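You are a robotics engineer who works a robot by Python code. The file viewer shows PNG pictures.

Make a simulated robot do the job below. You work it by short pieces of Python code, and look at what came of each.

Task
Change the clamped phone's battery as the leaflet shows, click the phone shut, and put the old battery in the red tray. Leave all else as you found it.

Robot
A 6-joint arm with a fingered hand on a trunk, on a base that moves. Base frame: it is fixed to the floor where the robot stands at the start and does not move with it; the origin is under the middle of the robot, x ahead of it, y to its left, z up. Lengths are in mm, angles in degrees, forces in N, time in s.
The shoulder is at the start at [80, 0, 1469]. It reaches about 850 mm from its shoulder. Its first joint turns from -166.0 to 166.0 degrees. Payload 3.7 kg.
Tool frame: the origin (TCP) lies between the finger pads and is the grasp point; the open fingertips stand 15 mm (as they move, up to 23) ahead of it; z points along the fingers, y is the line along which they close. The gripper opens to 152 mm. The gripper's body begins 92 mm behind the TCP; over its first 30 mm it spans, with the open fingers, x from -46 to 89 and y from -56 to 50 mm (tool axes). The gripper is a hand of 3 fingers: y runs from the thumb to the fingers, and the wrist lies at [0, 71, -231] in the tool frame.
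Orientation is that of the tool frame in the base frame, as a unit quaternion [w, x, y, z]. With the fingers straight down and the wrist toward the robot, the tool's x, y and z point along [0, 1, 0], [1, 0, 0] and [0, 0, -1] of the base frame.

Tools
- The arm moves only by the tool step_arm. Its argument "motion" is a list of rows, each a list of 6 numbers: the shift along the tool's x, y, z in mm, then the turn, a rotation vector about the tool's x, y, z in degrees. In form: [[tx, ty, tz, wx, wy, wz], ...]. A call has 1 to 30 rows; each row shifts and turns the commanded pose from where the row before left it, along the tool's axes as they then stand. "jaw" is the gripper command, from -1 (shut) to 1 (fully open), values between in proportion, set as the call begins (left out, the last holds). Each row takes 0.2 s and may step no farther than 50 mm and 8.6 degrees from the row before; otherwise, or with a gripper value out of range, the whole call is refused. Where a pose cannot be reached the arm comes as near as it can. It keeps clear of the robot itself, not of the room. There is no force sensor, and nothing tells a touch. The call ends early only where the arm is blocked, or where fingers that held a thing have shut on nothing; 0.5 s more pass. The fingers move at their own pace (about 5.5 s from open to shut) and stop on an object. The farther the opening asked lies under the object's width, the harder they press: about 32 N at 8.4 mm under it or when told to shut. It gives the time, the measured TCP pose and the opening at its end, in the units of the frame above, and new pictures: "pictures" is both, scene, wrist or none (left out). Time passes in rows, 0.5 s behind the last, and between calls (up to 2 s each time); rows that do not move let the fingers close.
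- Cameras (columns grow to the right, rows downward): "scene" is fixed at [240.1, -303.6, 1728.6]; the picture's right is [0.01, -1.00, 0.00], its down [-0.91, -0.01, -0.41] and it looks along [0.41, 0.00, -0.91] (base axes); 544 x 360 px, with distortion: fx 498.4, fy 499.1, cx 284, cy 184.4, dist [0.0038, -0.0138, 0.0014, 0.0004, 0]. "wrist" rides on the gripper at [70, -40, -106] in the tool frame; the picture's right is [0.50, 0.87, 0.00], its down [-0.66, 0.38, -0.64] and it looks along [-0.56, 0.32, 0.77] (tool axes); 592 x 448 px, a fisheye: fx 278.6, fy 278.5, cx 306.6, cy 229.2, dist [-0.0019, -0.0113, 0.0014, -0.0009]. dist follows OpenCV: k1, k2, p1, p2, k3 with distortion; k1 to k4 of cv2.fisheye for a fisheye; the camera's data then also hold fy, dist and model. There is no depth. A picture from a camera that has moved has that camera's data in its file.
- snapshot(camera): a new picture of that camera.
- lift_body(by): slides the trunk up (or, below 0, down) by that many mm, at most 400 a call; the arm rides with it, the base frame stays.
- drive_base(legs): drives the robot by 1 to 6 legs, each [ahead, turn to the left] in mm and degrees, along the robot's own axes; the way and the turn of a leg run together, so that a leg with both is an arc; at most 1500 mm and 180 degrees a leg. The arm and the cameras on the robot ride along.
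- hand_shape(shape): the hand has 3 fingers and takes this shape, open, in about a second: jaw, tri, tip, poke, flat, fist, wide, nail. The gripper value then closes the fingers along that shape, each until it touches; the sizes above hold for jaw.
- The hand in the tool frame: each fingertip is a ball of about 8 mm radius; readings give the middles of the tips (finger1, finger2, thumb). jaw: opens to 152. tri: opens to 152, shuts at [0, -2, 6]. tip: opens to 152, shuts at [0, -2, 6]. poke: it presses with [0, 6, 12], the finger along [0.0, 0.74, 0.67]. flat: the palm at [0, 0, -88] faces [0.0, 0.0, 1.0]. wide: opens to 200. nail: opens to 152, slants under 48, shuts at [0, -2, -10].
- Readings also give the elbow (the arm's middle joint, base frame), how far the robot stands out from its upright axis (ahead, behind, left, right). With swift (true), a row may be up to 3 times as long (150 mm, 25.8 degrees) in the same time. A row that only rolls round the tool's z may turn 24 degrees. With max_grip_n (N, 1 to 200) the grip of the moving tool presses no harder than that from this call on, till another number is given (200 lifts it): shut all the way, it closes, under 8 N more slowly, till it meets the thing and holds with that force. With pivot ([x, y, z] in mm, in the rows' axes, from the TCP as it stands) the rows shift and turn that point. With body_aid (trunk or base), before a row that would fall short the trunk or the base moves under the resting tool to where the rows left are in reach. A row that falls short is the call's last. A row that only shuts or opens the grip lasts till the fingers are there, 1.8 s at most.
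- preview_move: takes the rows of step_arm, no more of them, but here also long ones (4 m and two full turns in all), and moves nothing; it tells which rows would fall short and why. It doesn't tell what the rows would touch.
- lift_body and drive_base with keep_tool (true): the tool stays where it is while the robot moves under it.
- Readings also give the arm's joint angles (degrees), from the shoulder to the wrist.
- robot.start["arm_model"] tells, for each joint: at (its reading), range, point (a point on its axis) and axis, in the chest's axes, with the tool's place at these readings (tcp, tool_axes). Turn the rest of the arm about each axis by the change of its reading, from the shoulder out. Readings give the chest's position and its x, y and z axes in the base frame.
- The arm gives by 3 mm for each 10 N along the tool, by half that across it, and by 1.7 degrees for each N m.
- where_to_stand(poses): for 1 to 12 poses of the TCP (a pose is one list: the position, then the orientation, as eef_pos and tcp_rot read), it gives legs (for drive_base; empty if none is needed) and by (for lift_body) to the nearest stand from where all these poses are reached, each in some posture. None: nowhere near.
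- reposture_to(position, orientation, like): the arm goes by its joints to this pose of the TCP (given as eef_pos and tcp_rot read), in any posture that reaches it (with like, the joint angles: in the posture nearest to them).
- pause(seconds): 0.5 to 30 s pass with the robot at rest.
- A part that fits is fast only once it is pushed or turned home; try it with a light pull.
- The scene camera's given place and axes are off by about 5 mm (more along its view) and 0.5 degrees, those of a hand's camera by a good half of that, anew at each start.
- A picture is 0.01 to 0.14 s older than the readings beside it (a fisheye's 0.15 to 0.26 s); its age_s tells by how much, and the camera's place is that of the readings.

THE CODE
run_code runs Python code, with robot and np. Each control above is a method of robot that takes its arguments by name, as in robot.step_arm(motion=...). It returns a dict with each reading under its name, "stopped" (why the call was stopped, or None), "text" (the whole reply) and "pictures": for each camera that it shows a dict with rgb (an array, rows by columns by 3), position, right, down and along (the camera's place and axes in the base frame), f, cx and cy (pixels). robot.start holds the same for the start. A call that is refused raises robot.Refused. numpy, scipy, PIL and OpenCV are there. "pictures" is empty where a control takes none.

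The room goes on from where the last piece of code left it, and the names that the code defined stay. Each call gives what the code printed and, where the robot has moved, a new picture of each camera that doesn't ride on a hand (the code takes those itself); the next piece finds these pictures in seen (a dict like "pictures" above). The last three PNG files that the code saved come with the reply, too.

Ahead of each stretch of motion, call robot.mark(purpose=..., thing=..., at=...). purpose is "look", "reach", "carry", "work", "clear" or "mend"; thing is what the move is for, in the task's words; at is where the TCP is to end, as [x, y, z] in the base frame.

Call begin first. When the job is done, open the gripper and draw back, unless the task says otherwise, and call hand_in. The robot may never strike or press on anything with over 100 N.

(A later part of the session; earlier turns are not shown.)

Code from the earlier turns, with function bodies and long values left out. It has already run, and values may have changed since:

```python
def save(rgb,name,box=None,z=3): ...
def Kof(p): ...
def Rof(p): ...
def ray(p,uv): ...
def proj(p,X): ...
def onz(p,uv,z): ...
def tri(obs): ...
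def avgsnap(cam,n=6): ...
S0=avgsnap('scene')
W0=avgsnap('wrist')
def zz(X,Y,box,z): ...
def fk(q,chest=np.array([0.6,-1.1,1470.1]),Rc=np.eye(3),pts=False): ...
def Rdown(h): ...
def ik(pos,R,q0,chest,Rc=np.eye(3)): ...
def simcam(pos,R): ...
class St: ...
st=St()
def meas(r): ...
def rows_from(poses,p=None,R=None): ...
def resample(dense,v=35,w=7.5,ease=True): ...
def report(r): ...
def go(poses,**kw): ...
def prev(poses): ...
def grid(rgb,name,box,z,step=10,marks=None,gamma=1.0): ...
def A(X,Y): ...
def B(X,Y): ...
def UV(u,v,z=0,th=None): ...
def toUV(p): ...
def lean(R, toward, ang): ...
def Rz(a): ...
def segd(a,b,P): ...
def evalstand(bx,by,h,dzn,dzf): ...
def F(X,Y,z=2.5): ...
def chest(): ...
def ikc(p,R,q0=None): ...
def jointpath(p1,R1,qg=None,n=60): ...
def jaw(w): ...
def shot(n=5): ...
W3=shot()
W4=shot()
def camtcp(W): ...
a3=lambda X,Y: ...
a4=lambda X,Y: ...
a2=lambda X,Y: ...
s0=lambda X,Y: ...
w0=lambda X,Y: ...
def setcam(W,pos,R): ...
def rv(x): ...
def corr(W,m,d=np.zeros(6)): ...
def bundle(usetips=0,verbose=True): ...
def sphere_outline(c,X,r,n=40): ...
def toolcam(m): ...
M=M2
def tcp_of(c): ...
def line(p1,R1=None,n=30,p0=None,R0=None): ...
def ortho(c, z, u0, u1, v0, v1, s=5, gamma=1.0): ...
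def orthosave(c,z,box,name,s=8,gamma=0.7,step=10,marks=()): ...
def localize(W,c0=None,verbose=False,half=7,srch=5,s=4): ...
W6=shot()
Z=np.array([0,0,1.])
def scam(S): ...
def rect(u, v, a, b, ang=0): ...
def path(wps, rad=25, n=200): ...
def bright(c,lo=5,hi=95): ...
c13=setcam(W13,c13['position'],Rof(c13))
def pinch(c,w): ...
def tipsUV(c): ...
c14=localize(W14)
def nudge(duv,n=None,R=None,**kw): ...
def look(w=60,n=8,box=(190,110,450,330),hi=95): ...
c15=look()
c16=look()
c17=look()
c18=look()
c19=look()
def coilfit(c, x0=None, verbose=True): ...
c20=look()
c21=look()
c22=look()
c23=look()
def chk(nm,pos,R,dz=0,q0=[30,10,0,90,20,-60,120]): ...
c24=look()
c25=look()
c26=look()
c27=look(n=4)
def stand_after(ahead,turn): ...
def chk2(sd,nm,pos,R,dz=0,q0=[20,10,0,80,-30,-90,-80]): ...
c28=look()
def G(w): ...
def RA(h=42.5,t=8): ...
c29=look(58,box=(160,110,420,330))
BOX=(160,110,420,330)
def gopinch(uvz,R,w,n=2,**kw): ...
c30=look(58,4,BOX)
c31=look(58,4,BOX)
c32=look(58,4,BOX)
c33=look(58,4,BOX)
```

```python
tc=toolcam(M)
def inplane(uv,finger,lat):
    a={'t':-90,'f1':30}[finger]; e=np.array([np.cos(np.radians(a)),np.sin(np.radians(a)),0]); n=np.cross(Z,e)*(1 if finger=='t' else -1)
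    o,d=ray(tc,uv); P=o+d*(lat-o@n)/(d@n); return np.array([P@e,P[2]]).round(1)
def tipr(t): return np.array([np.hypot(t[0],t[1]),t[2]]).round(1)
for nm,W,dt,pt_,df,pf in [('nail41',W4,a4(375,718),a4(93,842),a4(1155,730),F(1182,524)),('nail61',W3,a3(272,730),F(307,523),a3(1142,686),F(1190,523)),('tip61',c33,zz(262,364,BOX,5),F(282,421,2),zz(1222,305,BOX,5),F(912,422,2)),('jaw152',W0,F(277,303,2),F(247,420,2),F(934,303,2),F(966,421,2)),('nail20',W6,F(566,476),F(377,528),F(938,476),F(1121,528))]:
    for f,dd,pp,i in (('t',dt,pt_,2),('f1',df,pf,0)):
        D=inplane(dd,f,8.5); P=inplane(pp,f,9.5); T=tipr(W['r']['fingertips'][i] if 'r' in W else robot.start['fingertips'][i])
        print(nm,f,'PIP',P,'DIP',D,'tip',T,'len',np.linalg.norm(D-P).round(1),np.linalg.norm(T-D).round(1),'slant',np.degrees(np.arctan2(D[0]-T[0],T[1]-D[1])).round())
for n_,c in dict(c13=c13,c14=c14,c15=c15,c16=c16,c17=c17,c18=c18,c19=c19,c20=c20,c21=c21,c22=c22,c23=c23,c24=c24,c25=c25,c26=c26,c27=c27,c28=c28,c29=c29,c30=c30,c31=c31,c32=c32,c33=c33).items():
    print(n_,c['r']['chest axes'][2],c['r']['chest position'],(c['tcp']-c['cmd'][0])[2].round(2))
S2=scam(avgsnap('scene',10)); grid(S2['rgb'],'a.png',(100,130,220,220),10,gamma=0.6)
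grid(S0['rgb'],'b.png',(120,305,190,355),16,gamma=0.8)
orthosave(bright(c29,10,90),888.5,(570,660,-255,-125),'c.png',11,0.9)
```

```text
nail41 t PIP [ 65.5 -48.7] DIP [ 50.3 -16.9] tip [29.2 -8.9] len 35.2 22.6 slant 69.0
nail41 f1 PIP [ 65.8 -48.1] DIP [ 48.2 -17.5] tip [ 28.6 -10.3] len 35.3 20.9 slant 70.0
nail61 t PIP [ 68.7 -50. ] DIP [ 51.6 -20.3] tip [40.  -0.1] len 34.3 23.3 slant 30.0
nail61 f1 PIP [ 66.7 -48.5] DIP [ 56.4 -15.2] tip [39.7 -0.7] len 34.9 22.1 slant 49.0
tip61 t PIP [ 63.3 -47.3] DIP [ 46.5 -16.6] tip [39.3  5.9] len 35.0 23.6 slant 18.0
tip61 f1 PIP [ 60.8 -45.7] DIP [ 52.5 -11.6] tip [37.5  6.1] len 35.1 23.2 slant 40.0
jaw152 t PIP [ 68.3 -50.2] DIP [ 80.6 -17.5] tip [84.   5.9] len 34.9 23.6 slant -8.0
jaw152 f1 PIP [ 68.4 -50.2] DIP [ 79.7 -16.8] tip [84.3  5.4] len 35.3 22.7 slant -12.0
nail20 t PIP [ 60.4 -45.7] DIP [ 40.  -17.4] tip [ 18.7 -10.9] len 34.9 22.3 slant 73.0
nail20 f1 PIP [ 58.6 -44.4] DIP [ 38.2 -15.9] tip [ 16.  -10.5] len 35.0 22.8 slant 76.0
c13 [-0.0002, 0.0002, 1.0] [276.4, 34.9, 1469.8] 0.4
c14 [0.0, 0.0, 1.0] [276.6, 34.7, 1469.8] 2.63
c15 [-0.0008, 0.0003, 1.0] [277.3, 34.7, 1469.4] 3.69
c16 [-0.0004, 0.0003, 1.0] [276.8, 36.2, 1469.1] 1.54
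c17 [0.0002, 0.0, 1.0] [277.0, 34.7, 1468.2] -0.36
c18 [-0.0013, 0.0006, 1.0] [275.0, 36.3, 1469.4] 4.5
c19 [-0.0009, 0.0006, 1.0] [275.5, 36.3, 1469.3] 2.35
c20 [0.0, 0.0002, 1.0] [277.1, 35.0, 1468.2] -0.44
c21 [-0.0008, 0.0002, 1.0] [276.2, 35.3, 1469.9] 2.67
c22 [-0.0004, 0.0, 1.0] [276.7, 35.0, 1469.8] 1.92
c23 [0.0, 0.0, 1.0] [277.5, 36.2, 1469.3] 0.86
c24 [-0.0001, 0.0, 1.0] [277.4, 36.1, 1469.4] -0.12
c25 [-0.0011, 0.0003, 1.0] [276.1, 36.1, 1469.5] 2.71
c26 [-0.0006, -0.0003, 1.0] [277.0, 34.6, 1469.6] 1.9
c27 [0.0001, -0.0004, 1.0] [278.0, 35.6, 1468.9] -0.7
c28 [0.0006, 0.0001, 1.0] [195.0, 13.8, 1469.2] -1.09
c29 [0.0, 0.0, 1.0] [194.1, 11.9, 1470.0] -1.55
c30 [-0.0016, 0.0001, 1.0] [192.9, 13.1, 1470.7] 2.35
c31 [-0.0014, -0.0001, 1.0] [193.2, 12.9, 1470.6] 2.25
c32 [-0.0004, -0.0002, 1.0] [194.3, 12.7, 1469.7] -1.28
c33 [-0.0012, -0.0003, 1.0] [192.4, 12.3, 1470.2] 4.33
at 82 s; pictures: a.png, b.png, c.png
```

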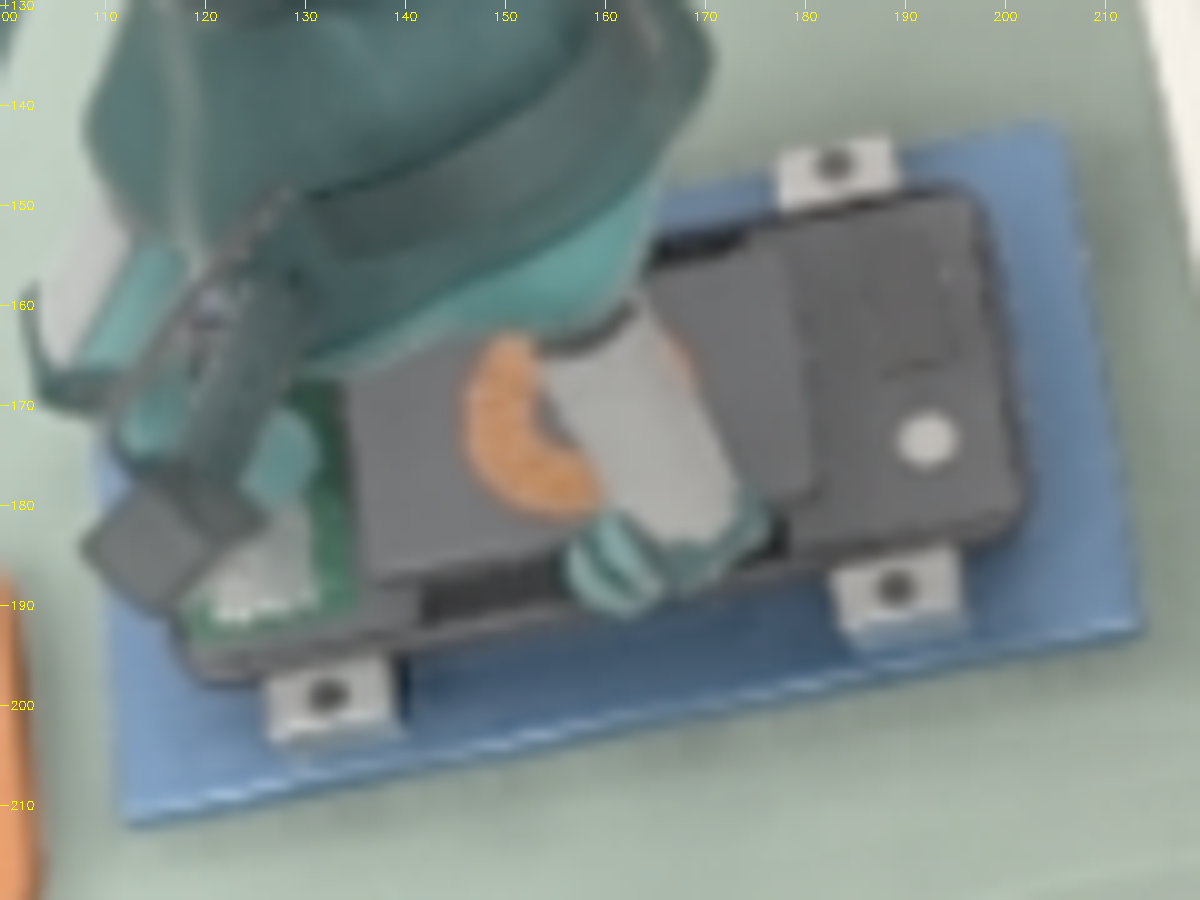

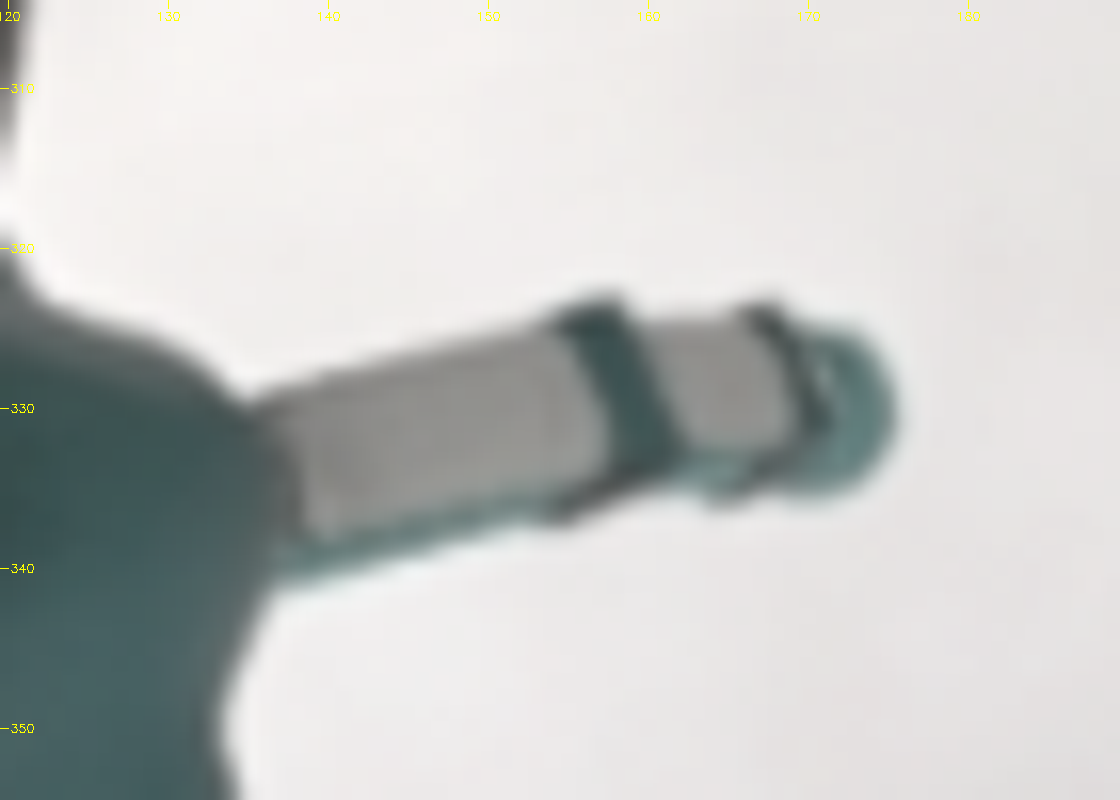

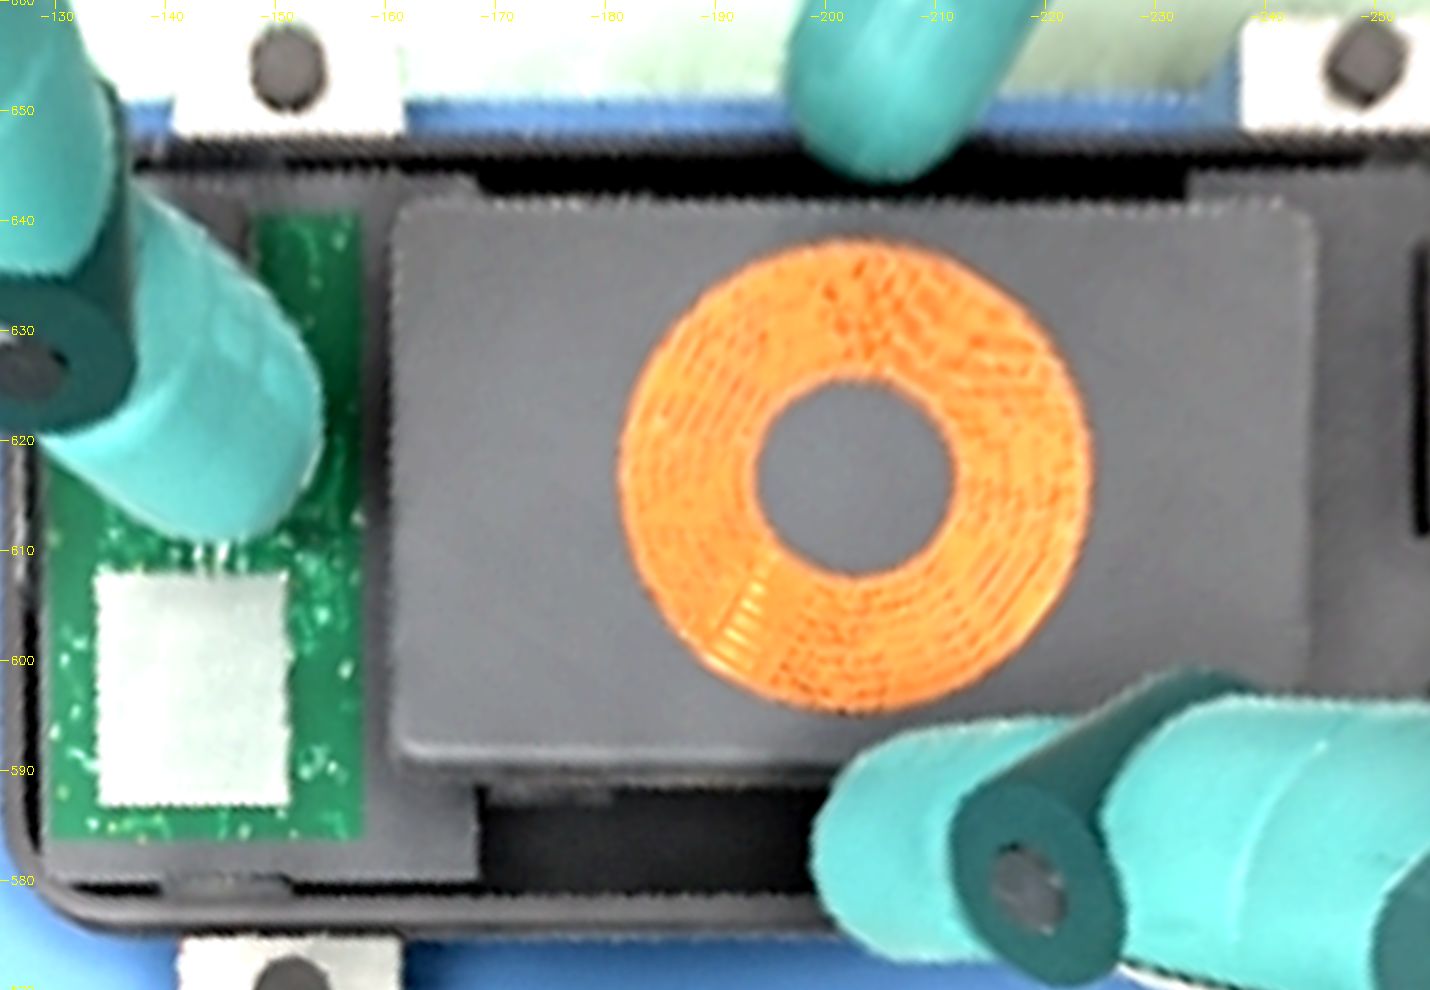

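```python
def load(): print('chest tilt',st.r['chest axes'][2])
r=go([(st.p+Z*3.2,st.R)]); load(); c34=look(58,3,BOX)
r=go([(st.p,st.R)]*8,jaw=-1); load(); c35=look(58,3,BOX); coilfit(c35)
```

```text
t 83.0 stop None | pos [639.3 -51.2 900.4] err [-0.5 -0.1  1.8] roterr(base) [-0.46  0.06  0.13] w 60.3 tips [[32.5, 18.7, 6.1], [-32.9, 19.0, 6.3], [-0.2, -37.9, 6.0]] q [23.6, 23.9, 0.0, 65.5, -28.2, -114.0, -63.3] chest [192.9, 12.6, 1470.0]
chest tilt [-0.0008, -0.0001, 1.0]
landmarks 33 median px 0.25 corr [ 0.06 -1.23 -0.88 -0.08  0.14  0.08]
true tcp [639.75 -54.55 900.1 ] uv [ 614.43 -186.37  900.1 ] off [-0.   -3.45  1.48] roff [-0.32  0.1   0.15]
pinch [ 615.67 -203.85  891.66] tips [[611.6, -148.5, 899.1], [648.5, -201.9, 891.2], [583.1, -206.8, 891.7]]
t 85.7 stop None | pos [639.  -51.6 900.8] err [-0.8 -0.5  2.2] roterr(base) [ 0.18 -0.19  0.06] w 50.7 tips [[21.0, 11.5, 6.2], [-30.5, 16.9, 6.0], [0.4, -36.5, 6.2]] q [23.7, 23.7, 0.0, 65.8, -27.6, -113.9, -63.3] chest [194.2, 13.6, 1470.1]
chest tilt [-0.0009, 0.0003, 1.0]
landmarks 33 median px 0.27 corr [-0.99 -0.67 -0.69  0.   -0.02  0.08]
true tcp [639.49 -52.83 899.82] uv [ 614.54 -184.64  899.82] off [-0.26 -1.74  1.2 ] roff [ 0.22 -0.27 -0.01]
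pinch [ 615.8  -202.05  891.26] tips [[612.3, -160.2, 897.1], [645.6, -199.4, 891.5], [584.0, -203.7, 891.0]]
coil u,v,z,tilt [ 615.54 -202.45  888.66   -0.17   -0.16] n 167 rms 0.07
at 86 s; pictures: scene, a.png, b.png
```

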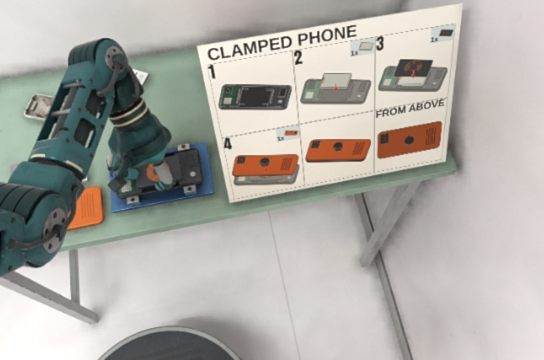

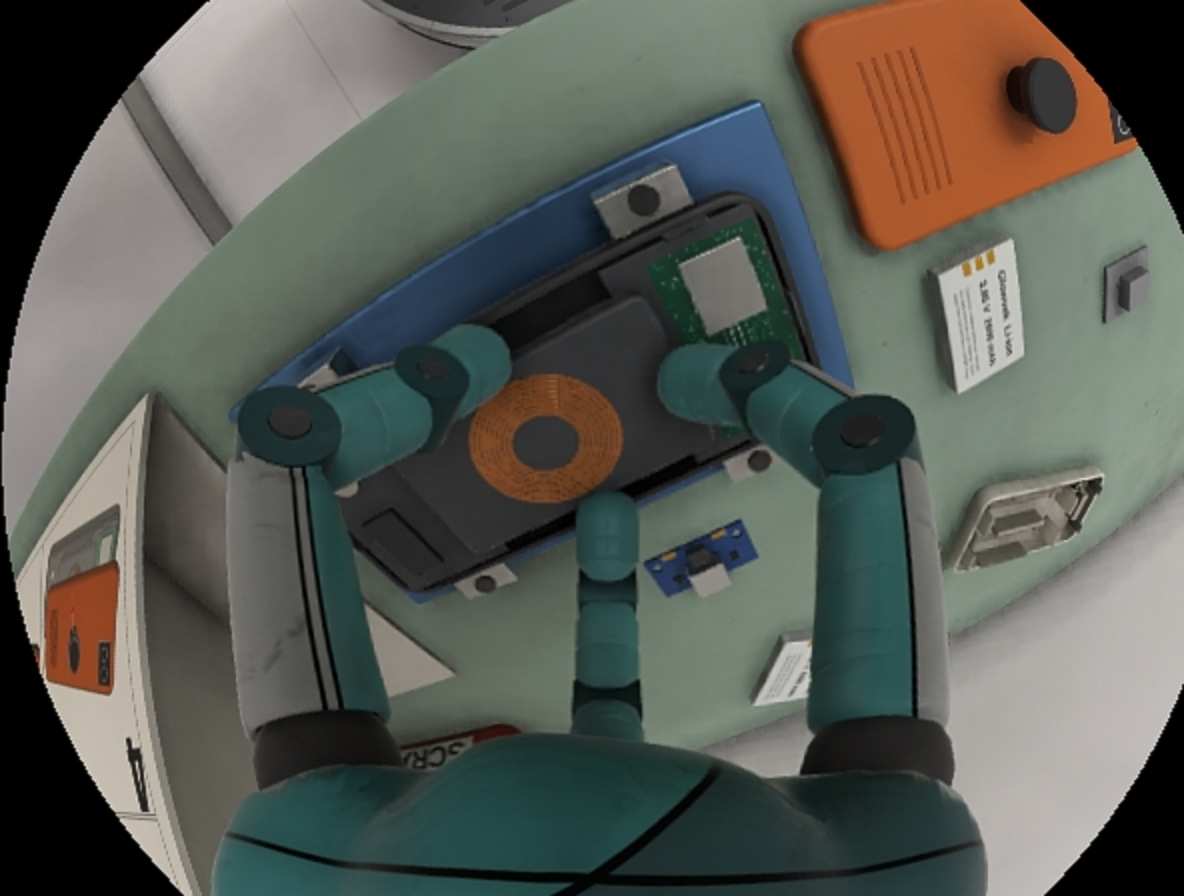

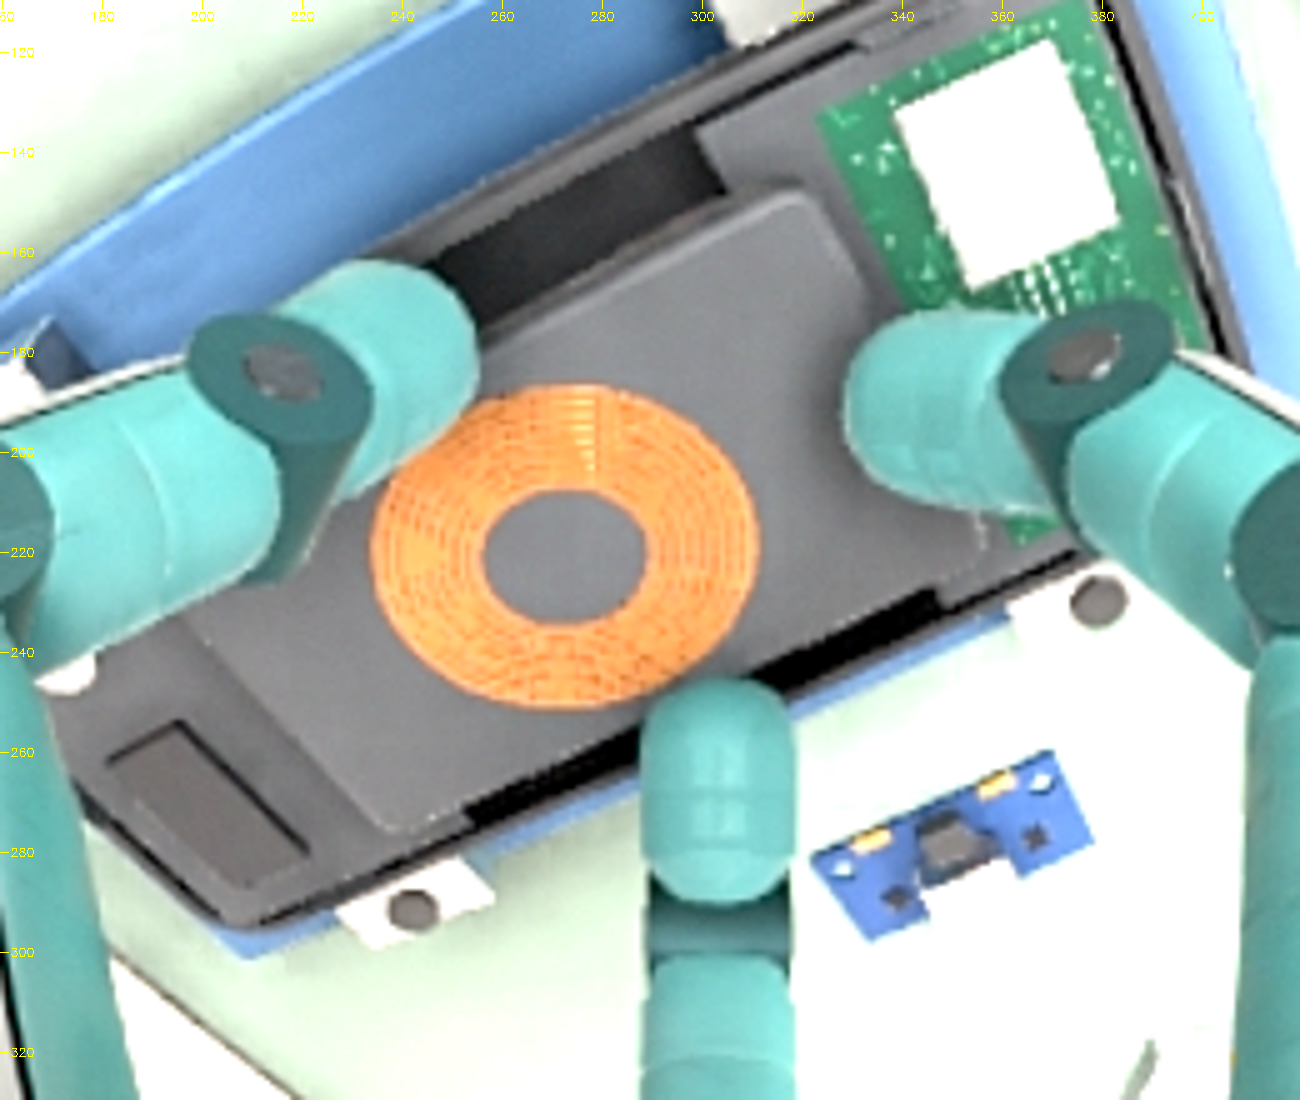

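```python
robot.mark(purpose='work',thing="lift the coil plate out of the phone",at=(c35['tcp']+10*Z).round().tolist())
CS=[]
for k in range(2):
    r=go([(st.p+Z*2.2,st.R)]); load(); c=look(58,3,BOX); x=coilfit(c); CS.append(c)
    if x[2]>889.6 or r['grip_width']<47: break
```

```text
t 86.2 stop None | pos [639.  -51.5 901.2] err [-0.8 -0.4  0.4] roterr(base) [ 0.03 -0.26  0.06] w 50.4 tips [[21.0, 11.5, 6.2], [-30.5, 16.9, 6.0], [0.4, -36.5, 6.2]] q [23.7, 23.5, 0.0, 66.3, -27.7, -114.1, -63.3] chest [192.8, 12.9, 1468.7]
chest tilt [-0.0002, 0.0001, 1.0]
landmarks 31 median px 0.2 corr [-0.88 -0.74 -0.68  0.03  0.01  0.1 ]
true tcp [639.56 -52.74 900.2 ] uv [ 614.62 -184.56  900.2 ] off [-0.19 -1.64 -0.62] roff [ 0.19 -0.25  0.02]
pinch [ 615.89 -201.98  891.65] tips [[612.4, -160.1, 897.4], [645.7, -199.4, 891.9], [584.1, -203.6, 891.4]]
coil u,v,z,tilt [ 615.66 -202.53  888.65   -0.     -0.19] n 168 rms 0.08
t 86.9 stop None | pos [641.1 -52.1 902.2] err [ 1.3 -1.  -0.8] roterr(base) [ 0.03 -0.26  0.06] w 47.4 tips [[14.1, 8.6, 3.0], [-27.9, 15.8, 6.4], [-0.1, -34.5, 5.4]] q [23.7, 23.5, 0.0, 66.6, -27.8, -114.5, -63.6] chest [192.9, 12.5, 1468.8]
chest tilt [-0.0001, -0.0002, 1.0]
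landmarks 32 median px 0.2 corr [-0.57  1.52 -0.19  0.02 -0.    0.02]
true tcp [640.44 -53.29 902.04] uv [ 615.36 -185.28  902.04] off [ 0.68 -2.19 -0.98] roff [ 0.16 -0.28  0.06]
pinch [ 616.64 -202.7   893.5 ] tips [[614.6, -168.5, 901.4], [644.0, -198.5, 893.6], [586.8, -203.8, 894.1]]
coil u,v,z,tilt [ 615.45 -202.47  888.9    -0.03    0.13] n 164 rms 0.07
at 87 s; pictures: scene, a.png, b.png
```

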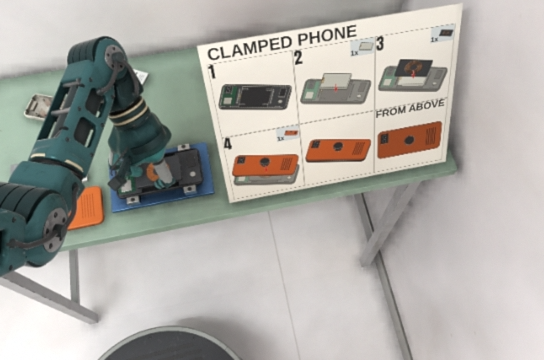

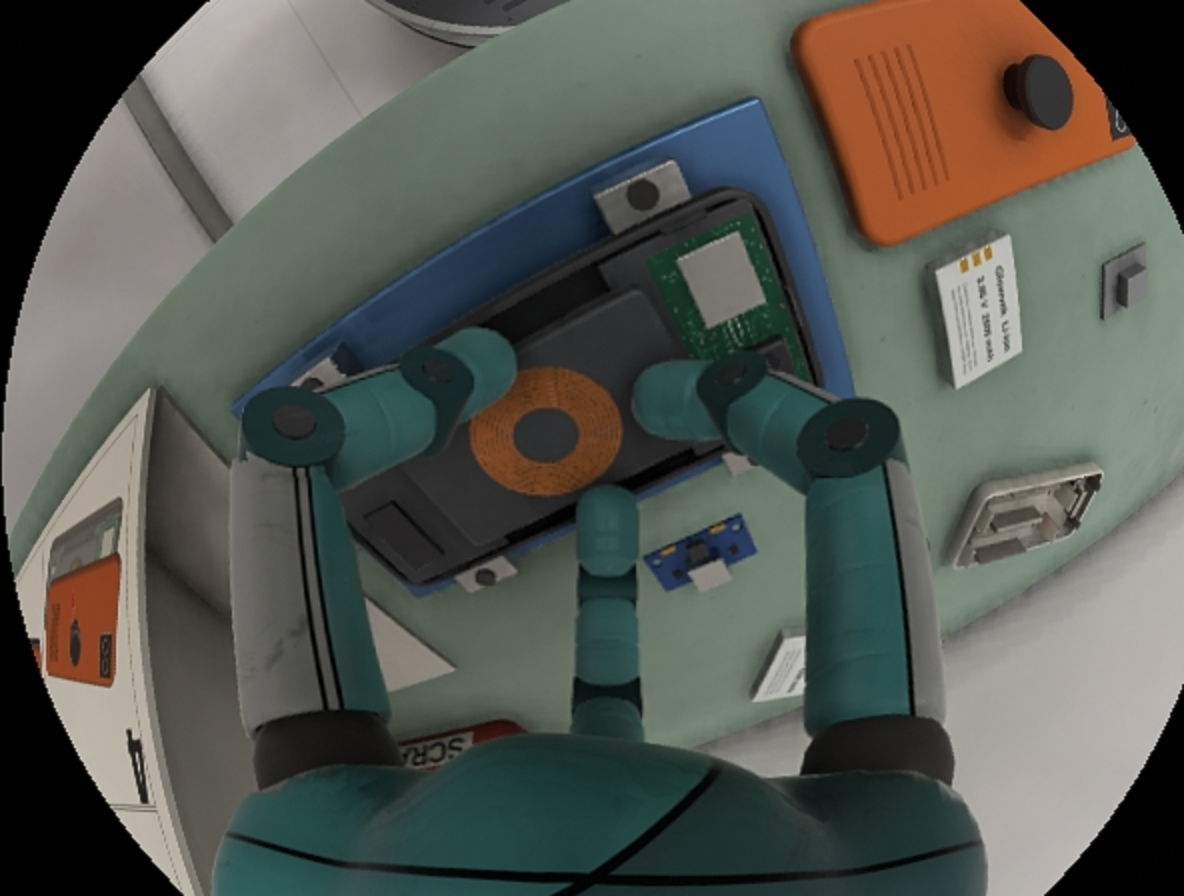

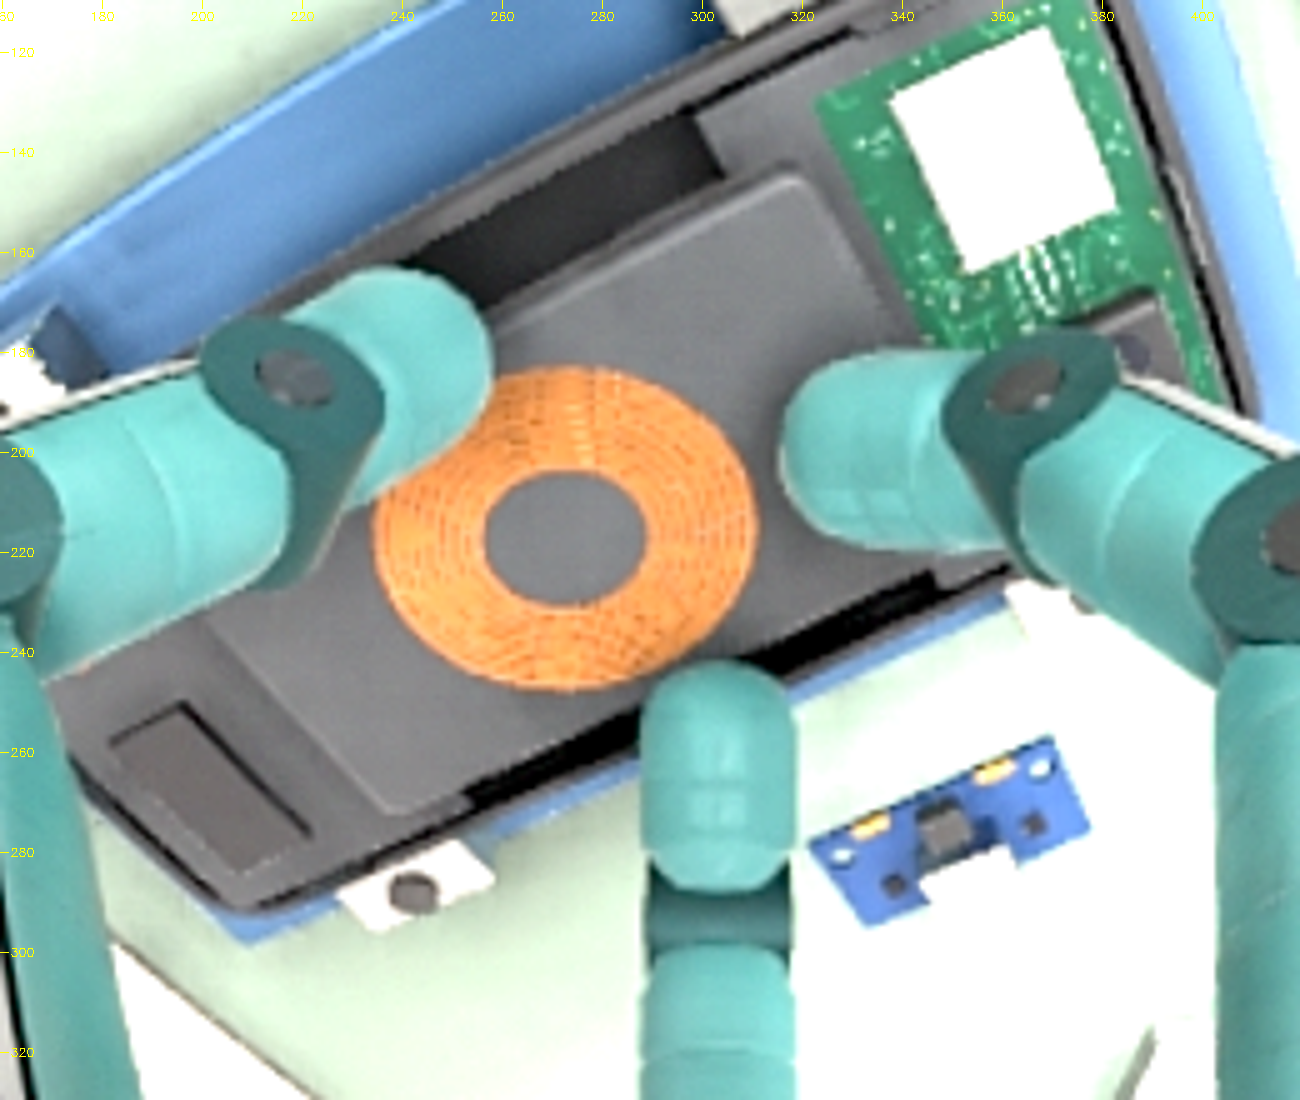

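```python
robot.mark(purpose='mend',thing="the coil plate in the phone",at=UV(614.5,-185,890).round().tolist())
r=robot.hand_shape(shape='nail'); report(r)
r=go([(st.p,st.R)]*9,jaw=jaw(60)); load(); c36=look(58,3,BOX)
```

```text
t 87.8 stop None | pos [640.1 -52.3 901.5] err [ 0.3 -1.2 -1.5] roterr(base) [ 0.18 -0.2   0.17] w 139.6 tips [[69.1, 39.9, 8.3], [-71.3, 41.9, 7.0], [0.7, -81.5, 6.7]] q [23.7, 23.5, 0.0, 66.5, -27.8, -114.4, -63.6] chest [194.6, 12.3, 1468.8]
t 91.8 stop None | pos [639.8 -52.1 902. ] err [ 0. -1. -1.] roterr(base) [ 0.14 -0.3   0.16] w 59.6 tips [[32.9, 18.6, -2.5], [-32.8, 19.2, -1.7], [-0.3, -38.9, -1.9]] q [23.7, 23.5, 0.0, 66.5, -27.8, -114.4, -63.6] chest [195.4, 13.2, 1470.1]
chest tilt [0.0, 0.0, 1.0]
landmarks 39 median px 0.29 corr [-0.01 -0.54  0.68 -0.   -0.01  0.07]
true tcp [639.91 -52.97 901.43] uv [ 614.91 -184.85  901.43] off [ 0.15 -1.87 -1.58] roff [ 0.28 -0.23  0.1 ]
pinch [ 616.2  -202.26  892.85] tips [[611.9, -147.9, 909.3], [649.2, -201.3, 900.6], [582.9, -207.0, 900.3]]
at 92 s; pictures: scene, a.png, b.png
```

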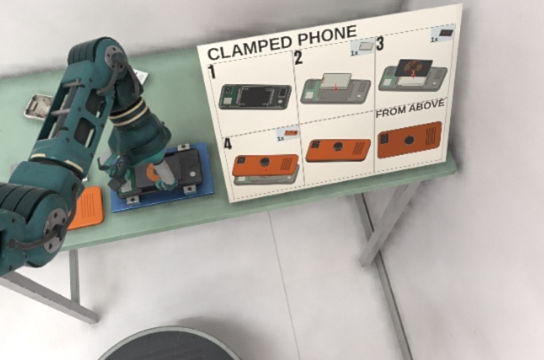

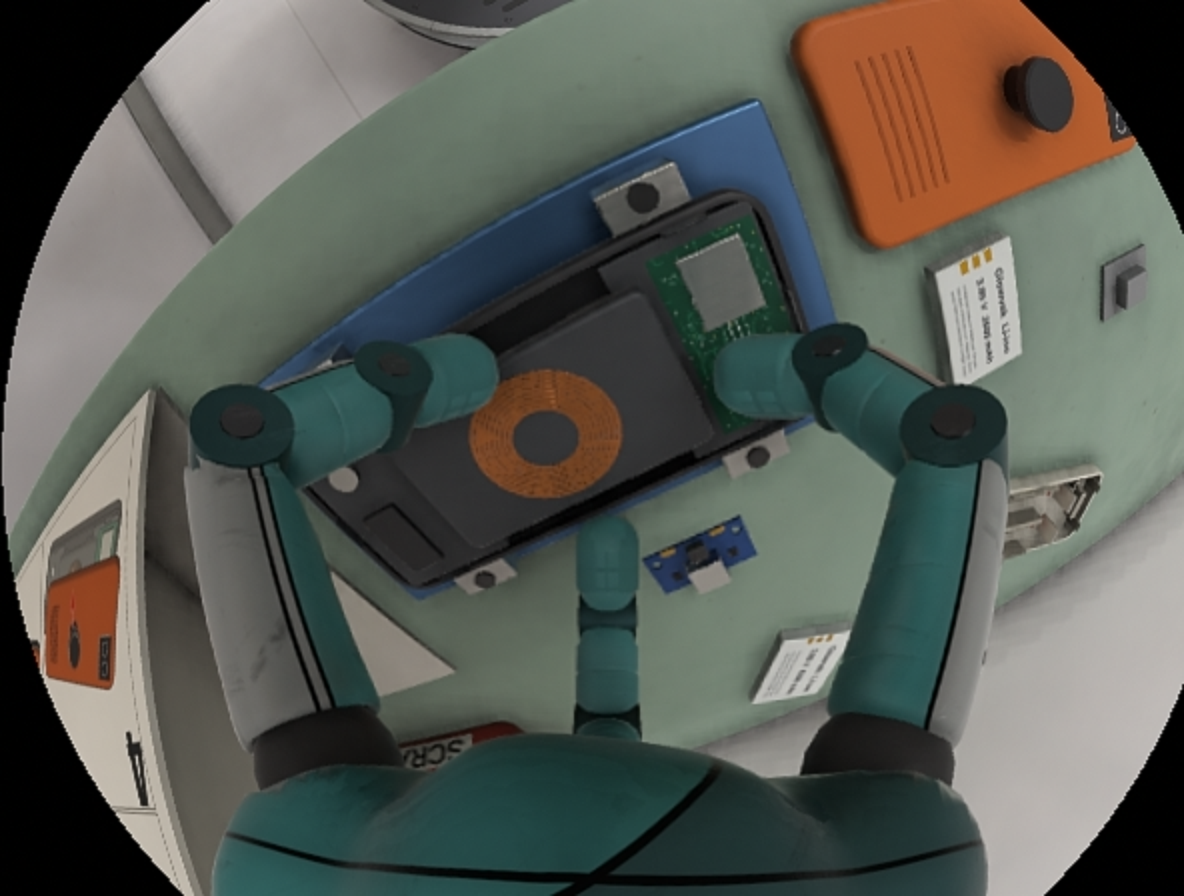

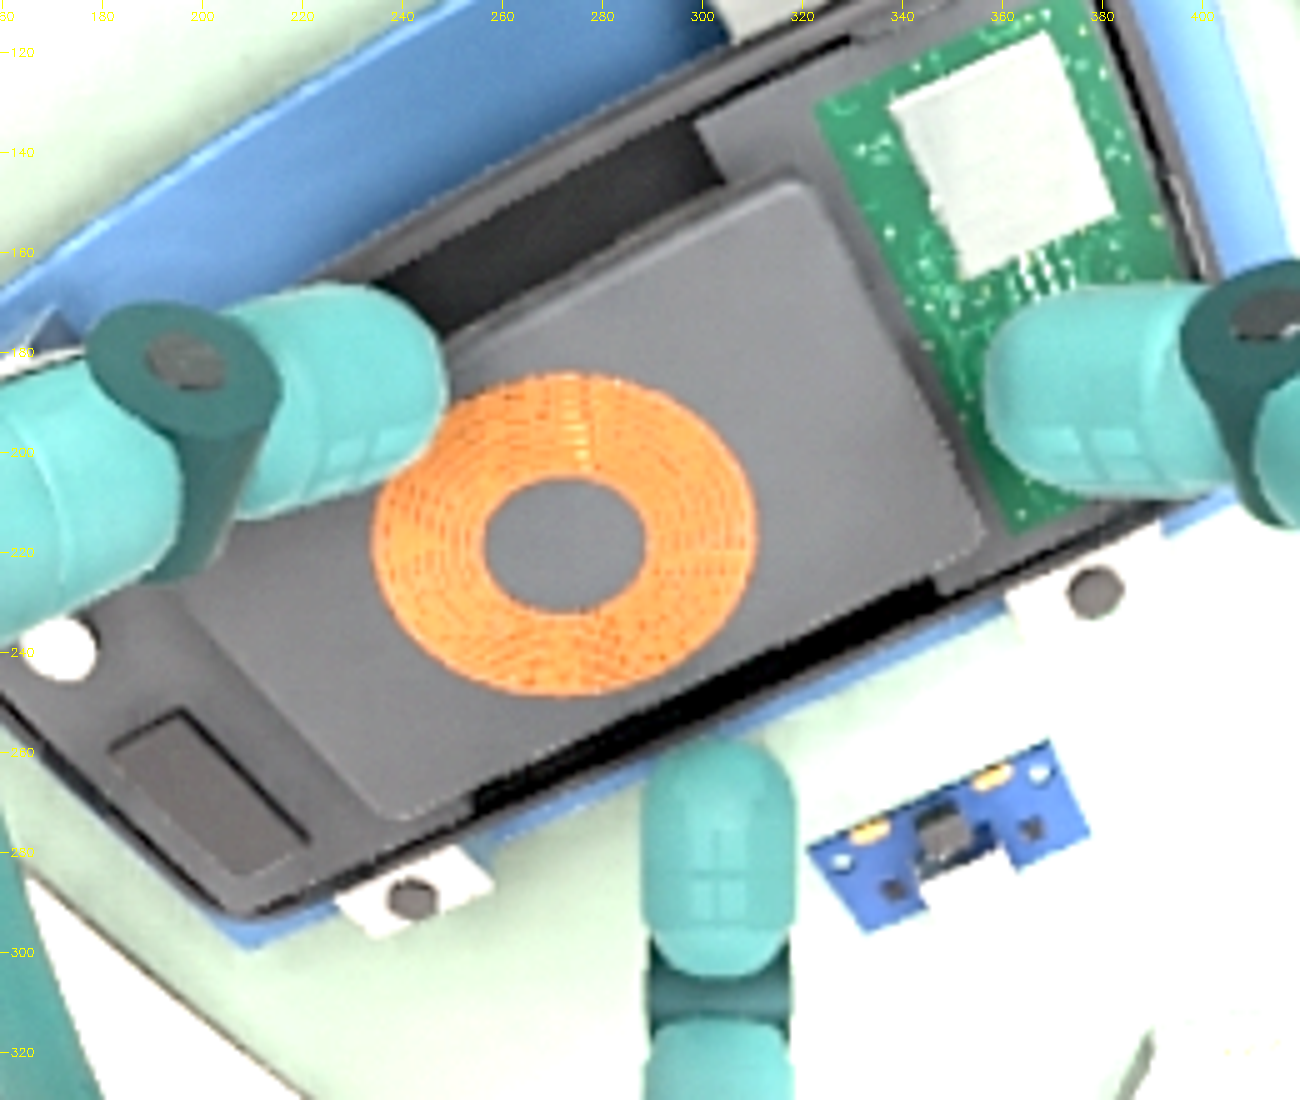

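```python
def tipz(w): return float(np.interp(w,[20,48,60,72],[-10,-9.5,-2,6]))
def G(w): r_=w/2+8; return np.array([-0.433*r_,-0.25*r_,tipz(w)])
st.off=np.array([0.1,-2.0,-0.3])
r=gopinch((615.5,-204.2,889.0),RA(43),60,4); load(); c37=look(60,3,BOX)
```

```text
t 92.8 stop None | pos [639.7 -50.9 892.3] err [-0.4  0.3  2.3] roterr(base) [-0.03 -0.07  0.24] w 59.5 tips [[32.9, 18.6, -2.5], [-32.8, 19.2, -1.7], [-0.6, -38.2, -2.5]] q [23.8, 24.4, 0.0, 62.6, -26.3, -113.0, -59.5] chest [194.3, 12.1, 1469.3]
chest tilt [-0.0007, -0.0002, 1.0]
landmarks 35 median px 0.31 corr [-1.25 -0.63  0.19  0.14 -0.04  0.29]
true tcp [640.24 -52.63 891.33] uv [ 615.3  -184.6   891.33] off [ 0.13 -1.47  1.37] roff [ 0.12 -0.22  0.46]
pinch [ 615.79 -203.68  890.65] tips [[614.0, -147.6, 899.1], [648.8, -202.6, 890.5], [583.0, -205.2, 890.9]]
at 93 s; pictures: scene, a.png, b.png
```

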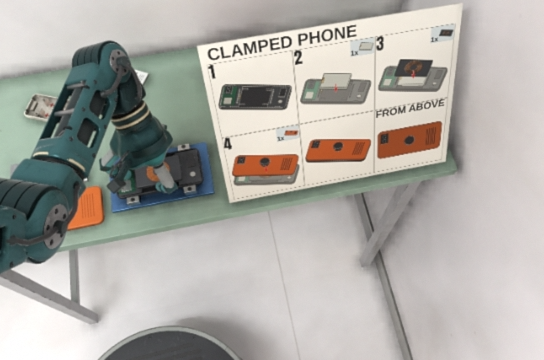

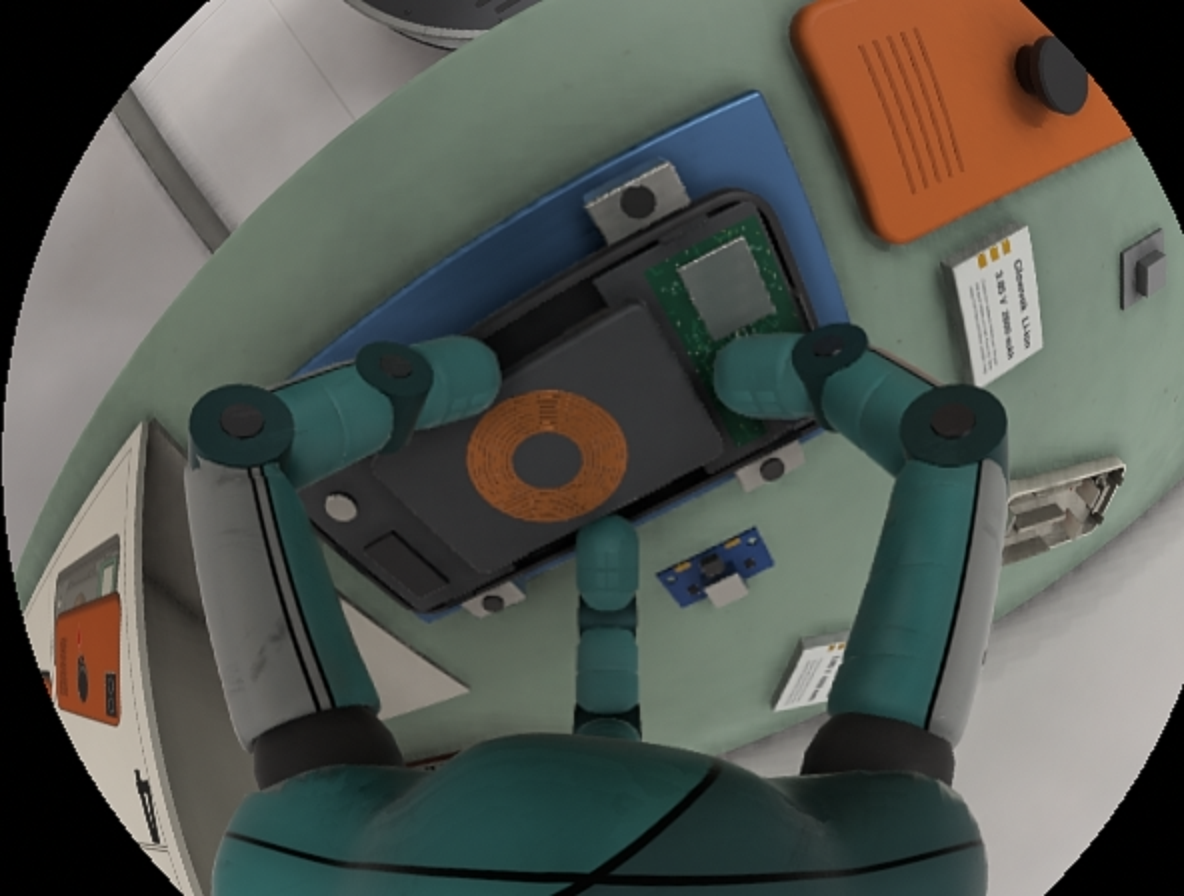

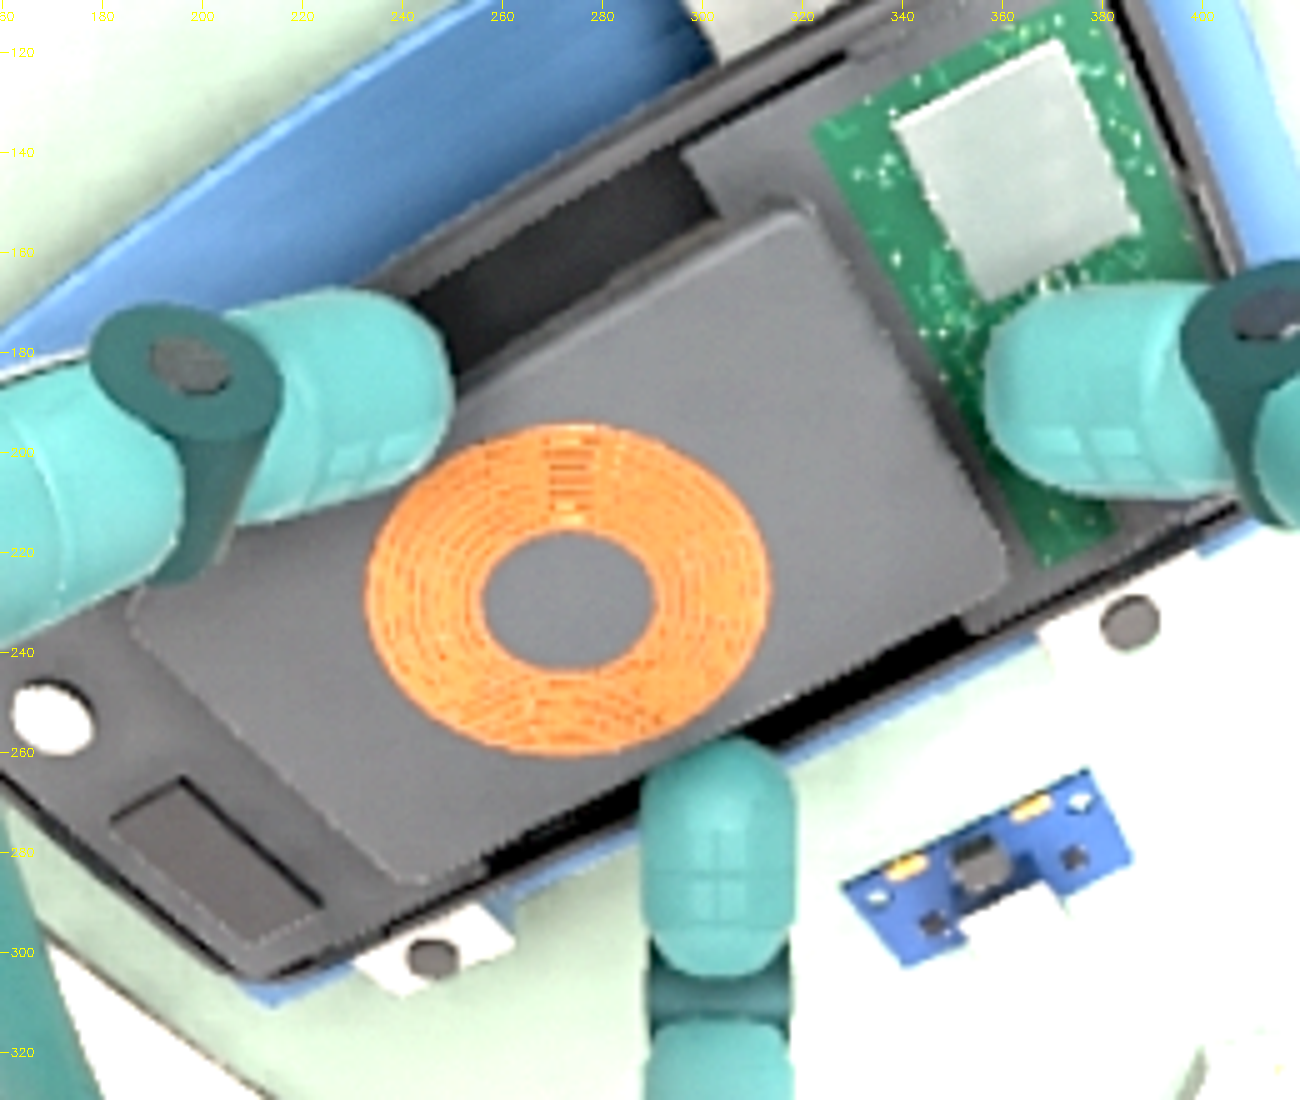

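```python
r=go([(st.p-Z*2,st.R)]*4,jaw=jaw(42)); load(); c38=look(56,3,BOX); coilfit(c38)
```

```text
t 94.1 stop None | pos [640.1 -52.  888.9] err [-0.  -0.8  0.9] roterr(base) [-0.22 -0.22  0.08] w 47.6 tips [[21.2, 12.0, -10.9], [-30.2, 17.3, -5.9], [0.2, -36.9, -3.6]] q [23.8, 24.6, 0.0, 61.8, -26.3, -112.5, -58.9] chest [194.3, 12.0, 1469.2]
chest tilt [-0.0007, -0.0003, 1.0]
landmarks 32 median px 0.25 corr [-0.05 -1.19 -0.14 -0.02 -0.05  0.01]
true tcp [640.92 -52.81 888.63] uv [ 615.93 -184.91  888.63] off [ 0.81 -1.65  0.67] roff [-0.18 -0.2  -0.01]
pinch [ 616.25 -203.35  890.65] tips [[615.3, -162.3, 902.7], [646.3, -202.5, 892.2], [584.2, -204.1, 889.6]]
coil u,v,z,tilt [ 615.68 -202.42  888.18   -0.16   -0.28] n 175 rms 0.08
at 94 s; pictures: scene, a.png, b.png
```

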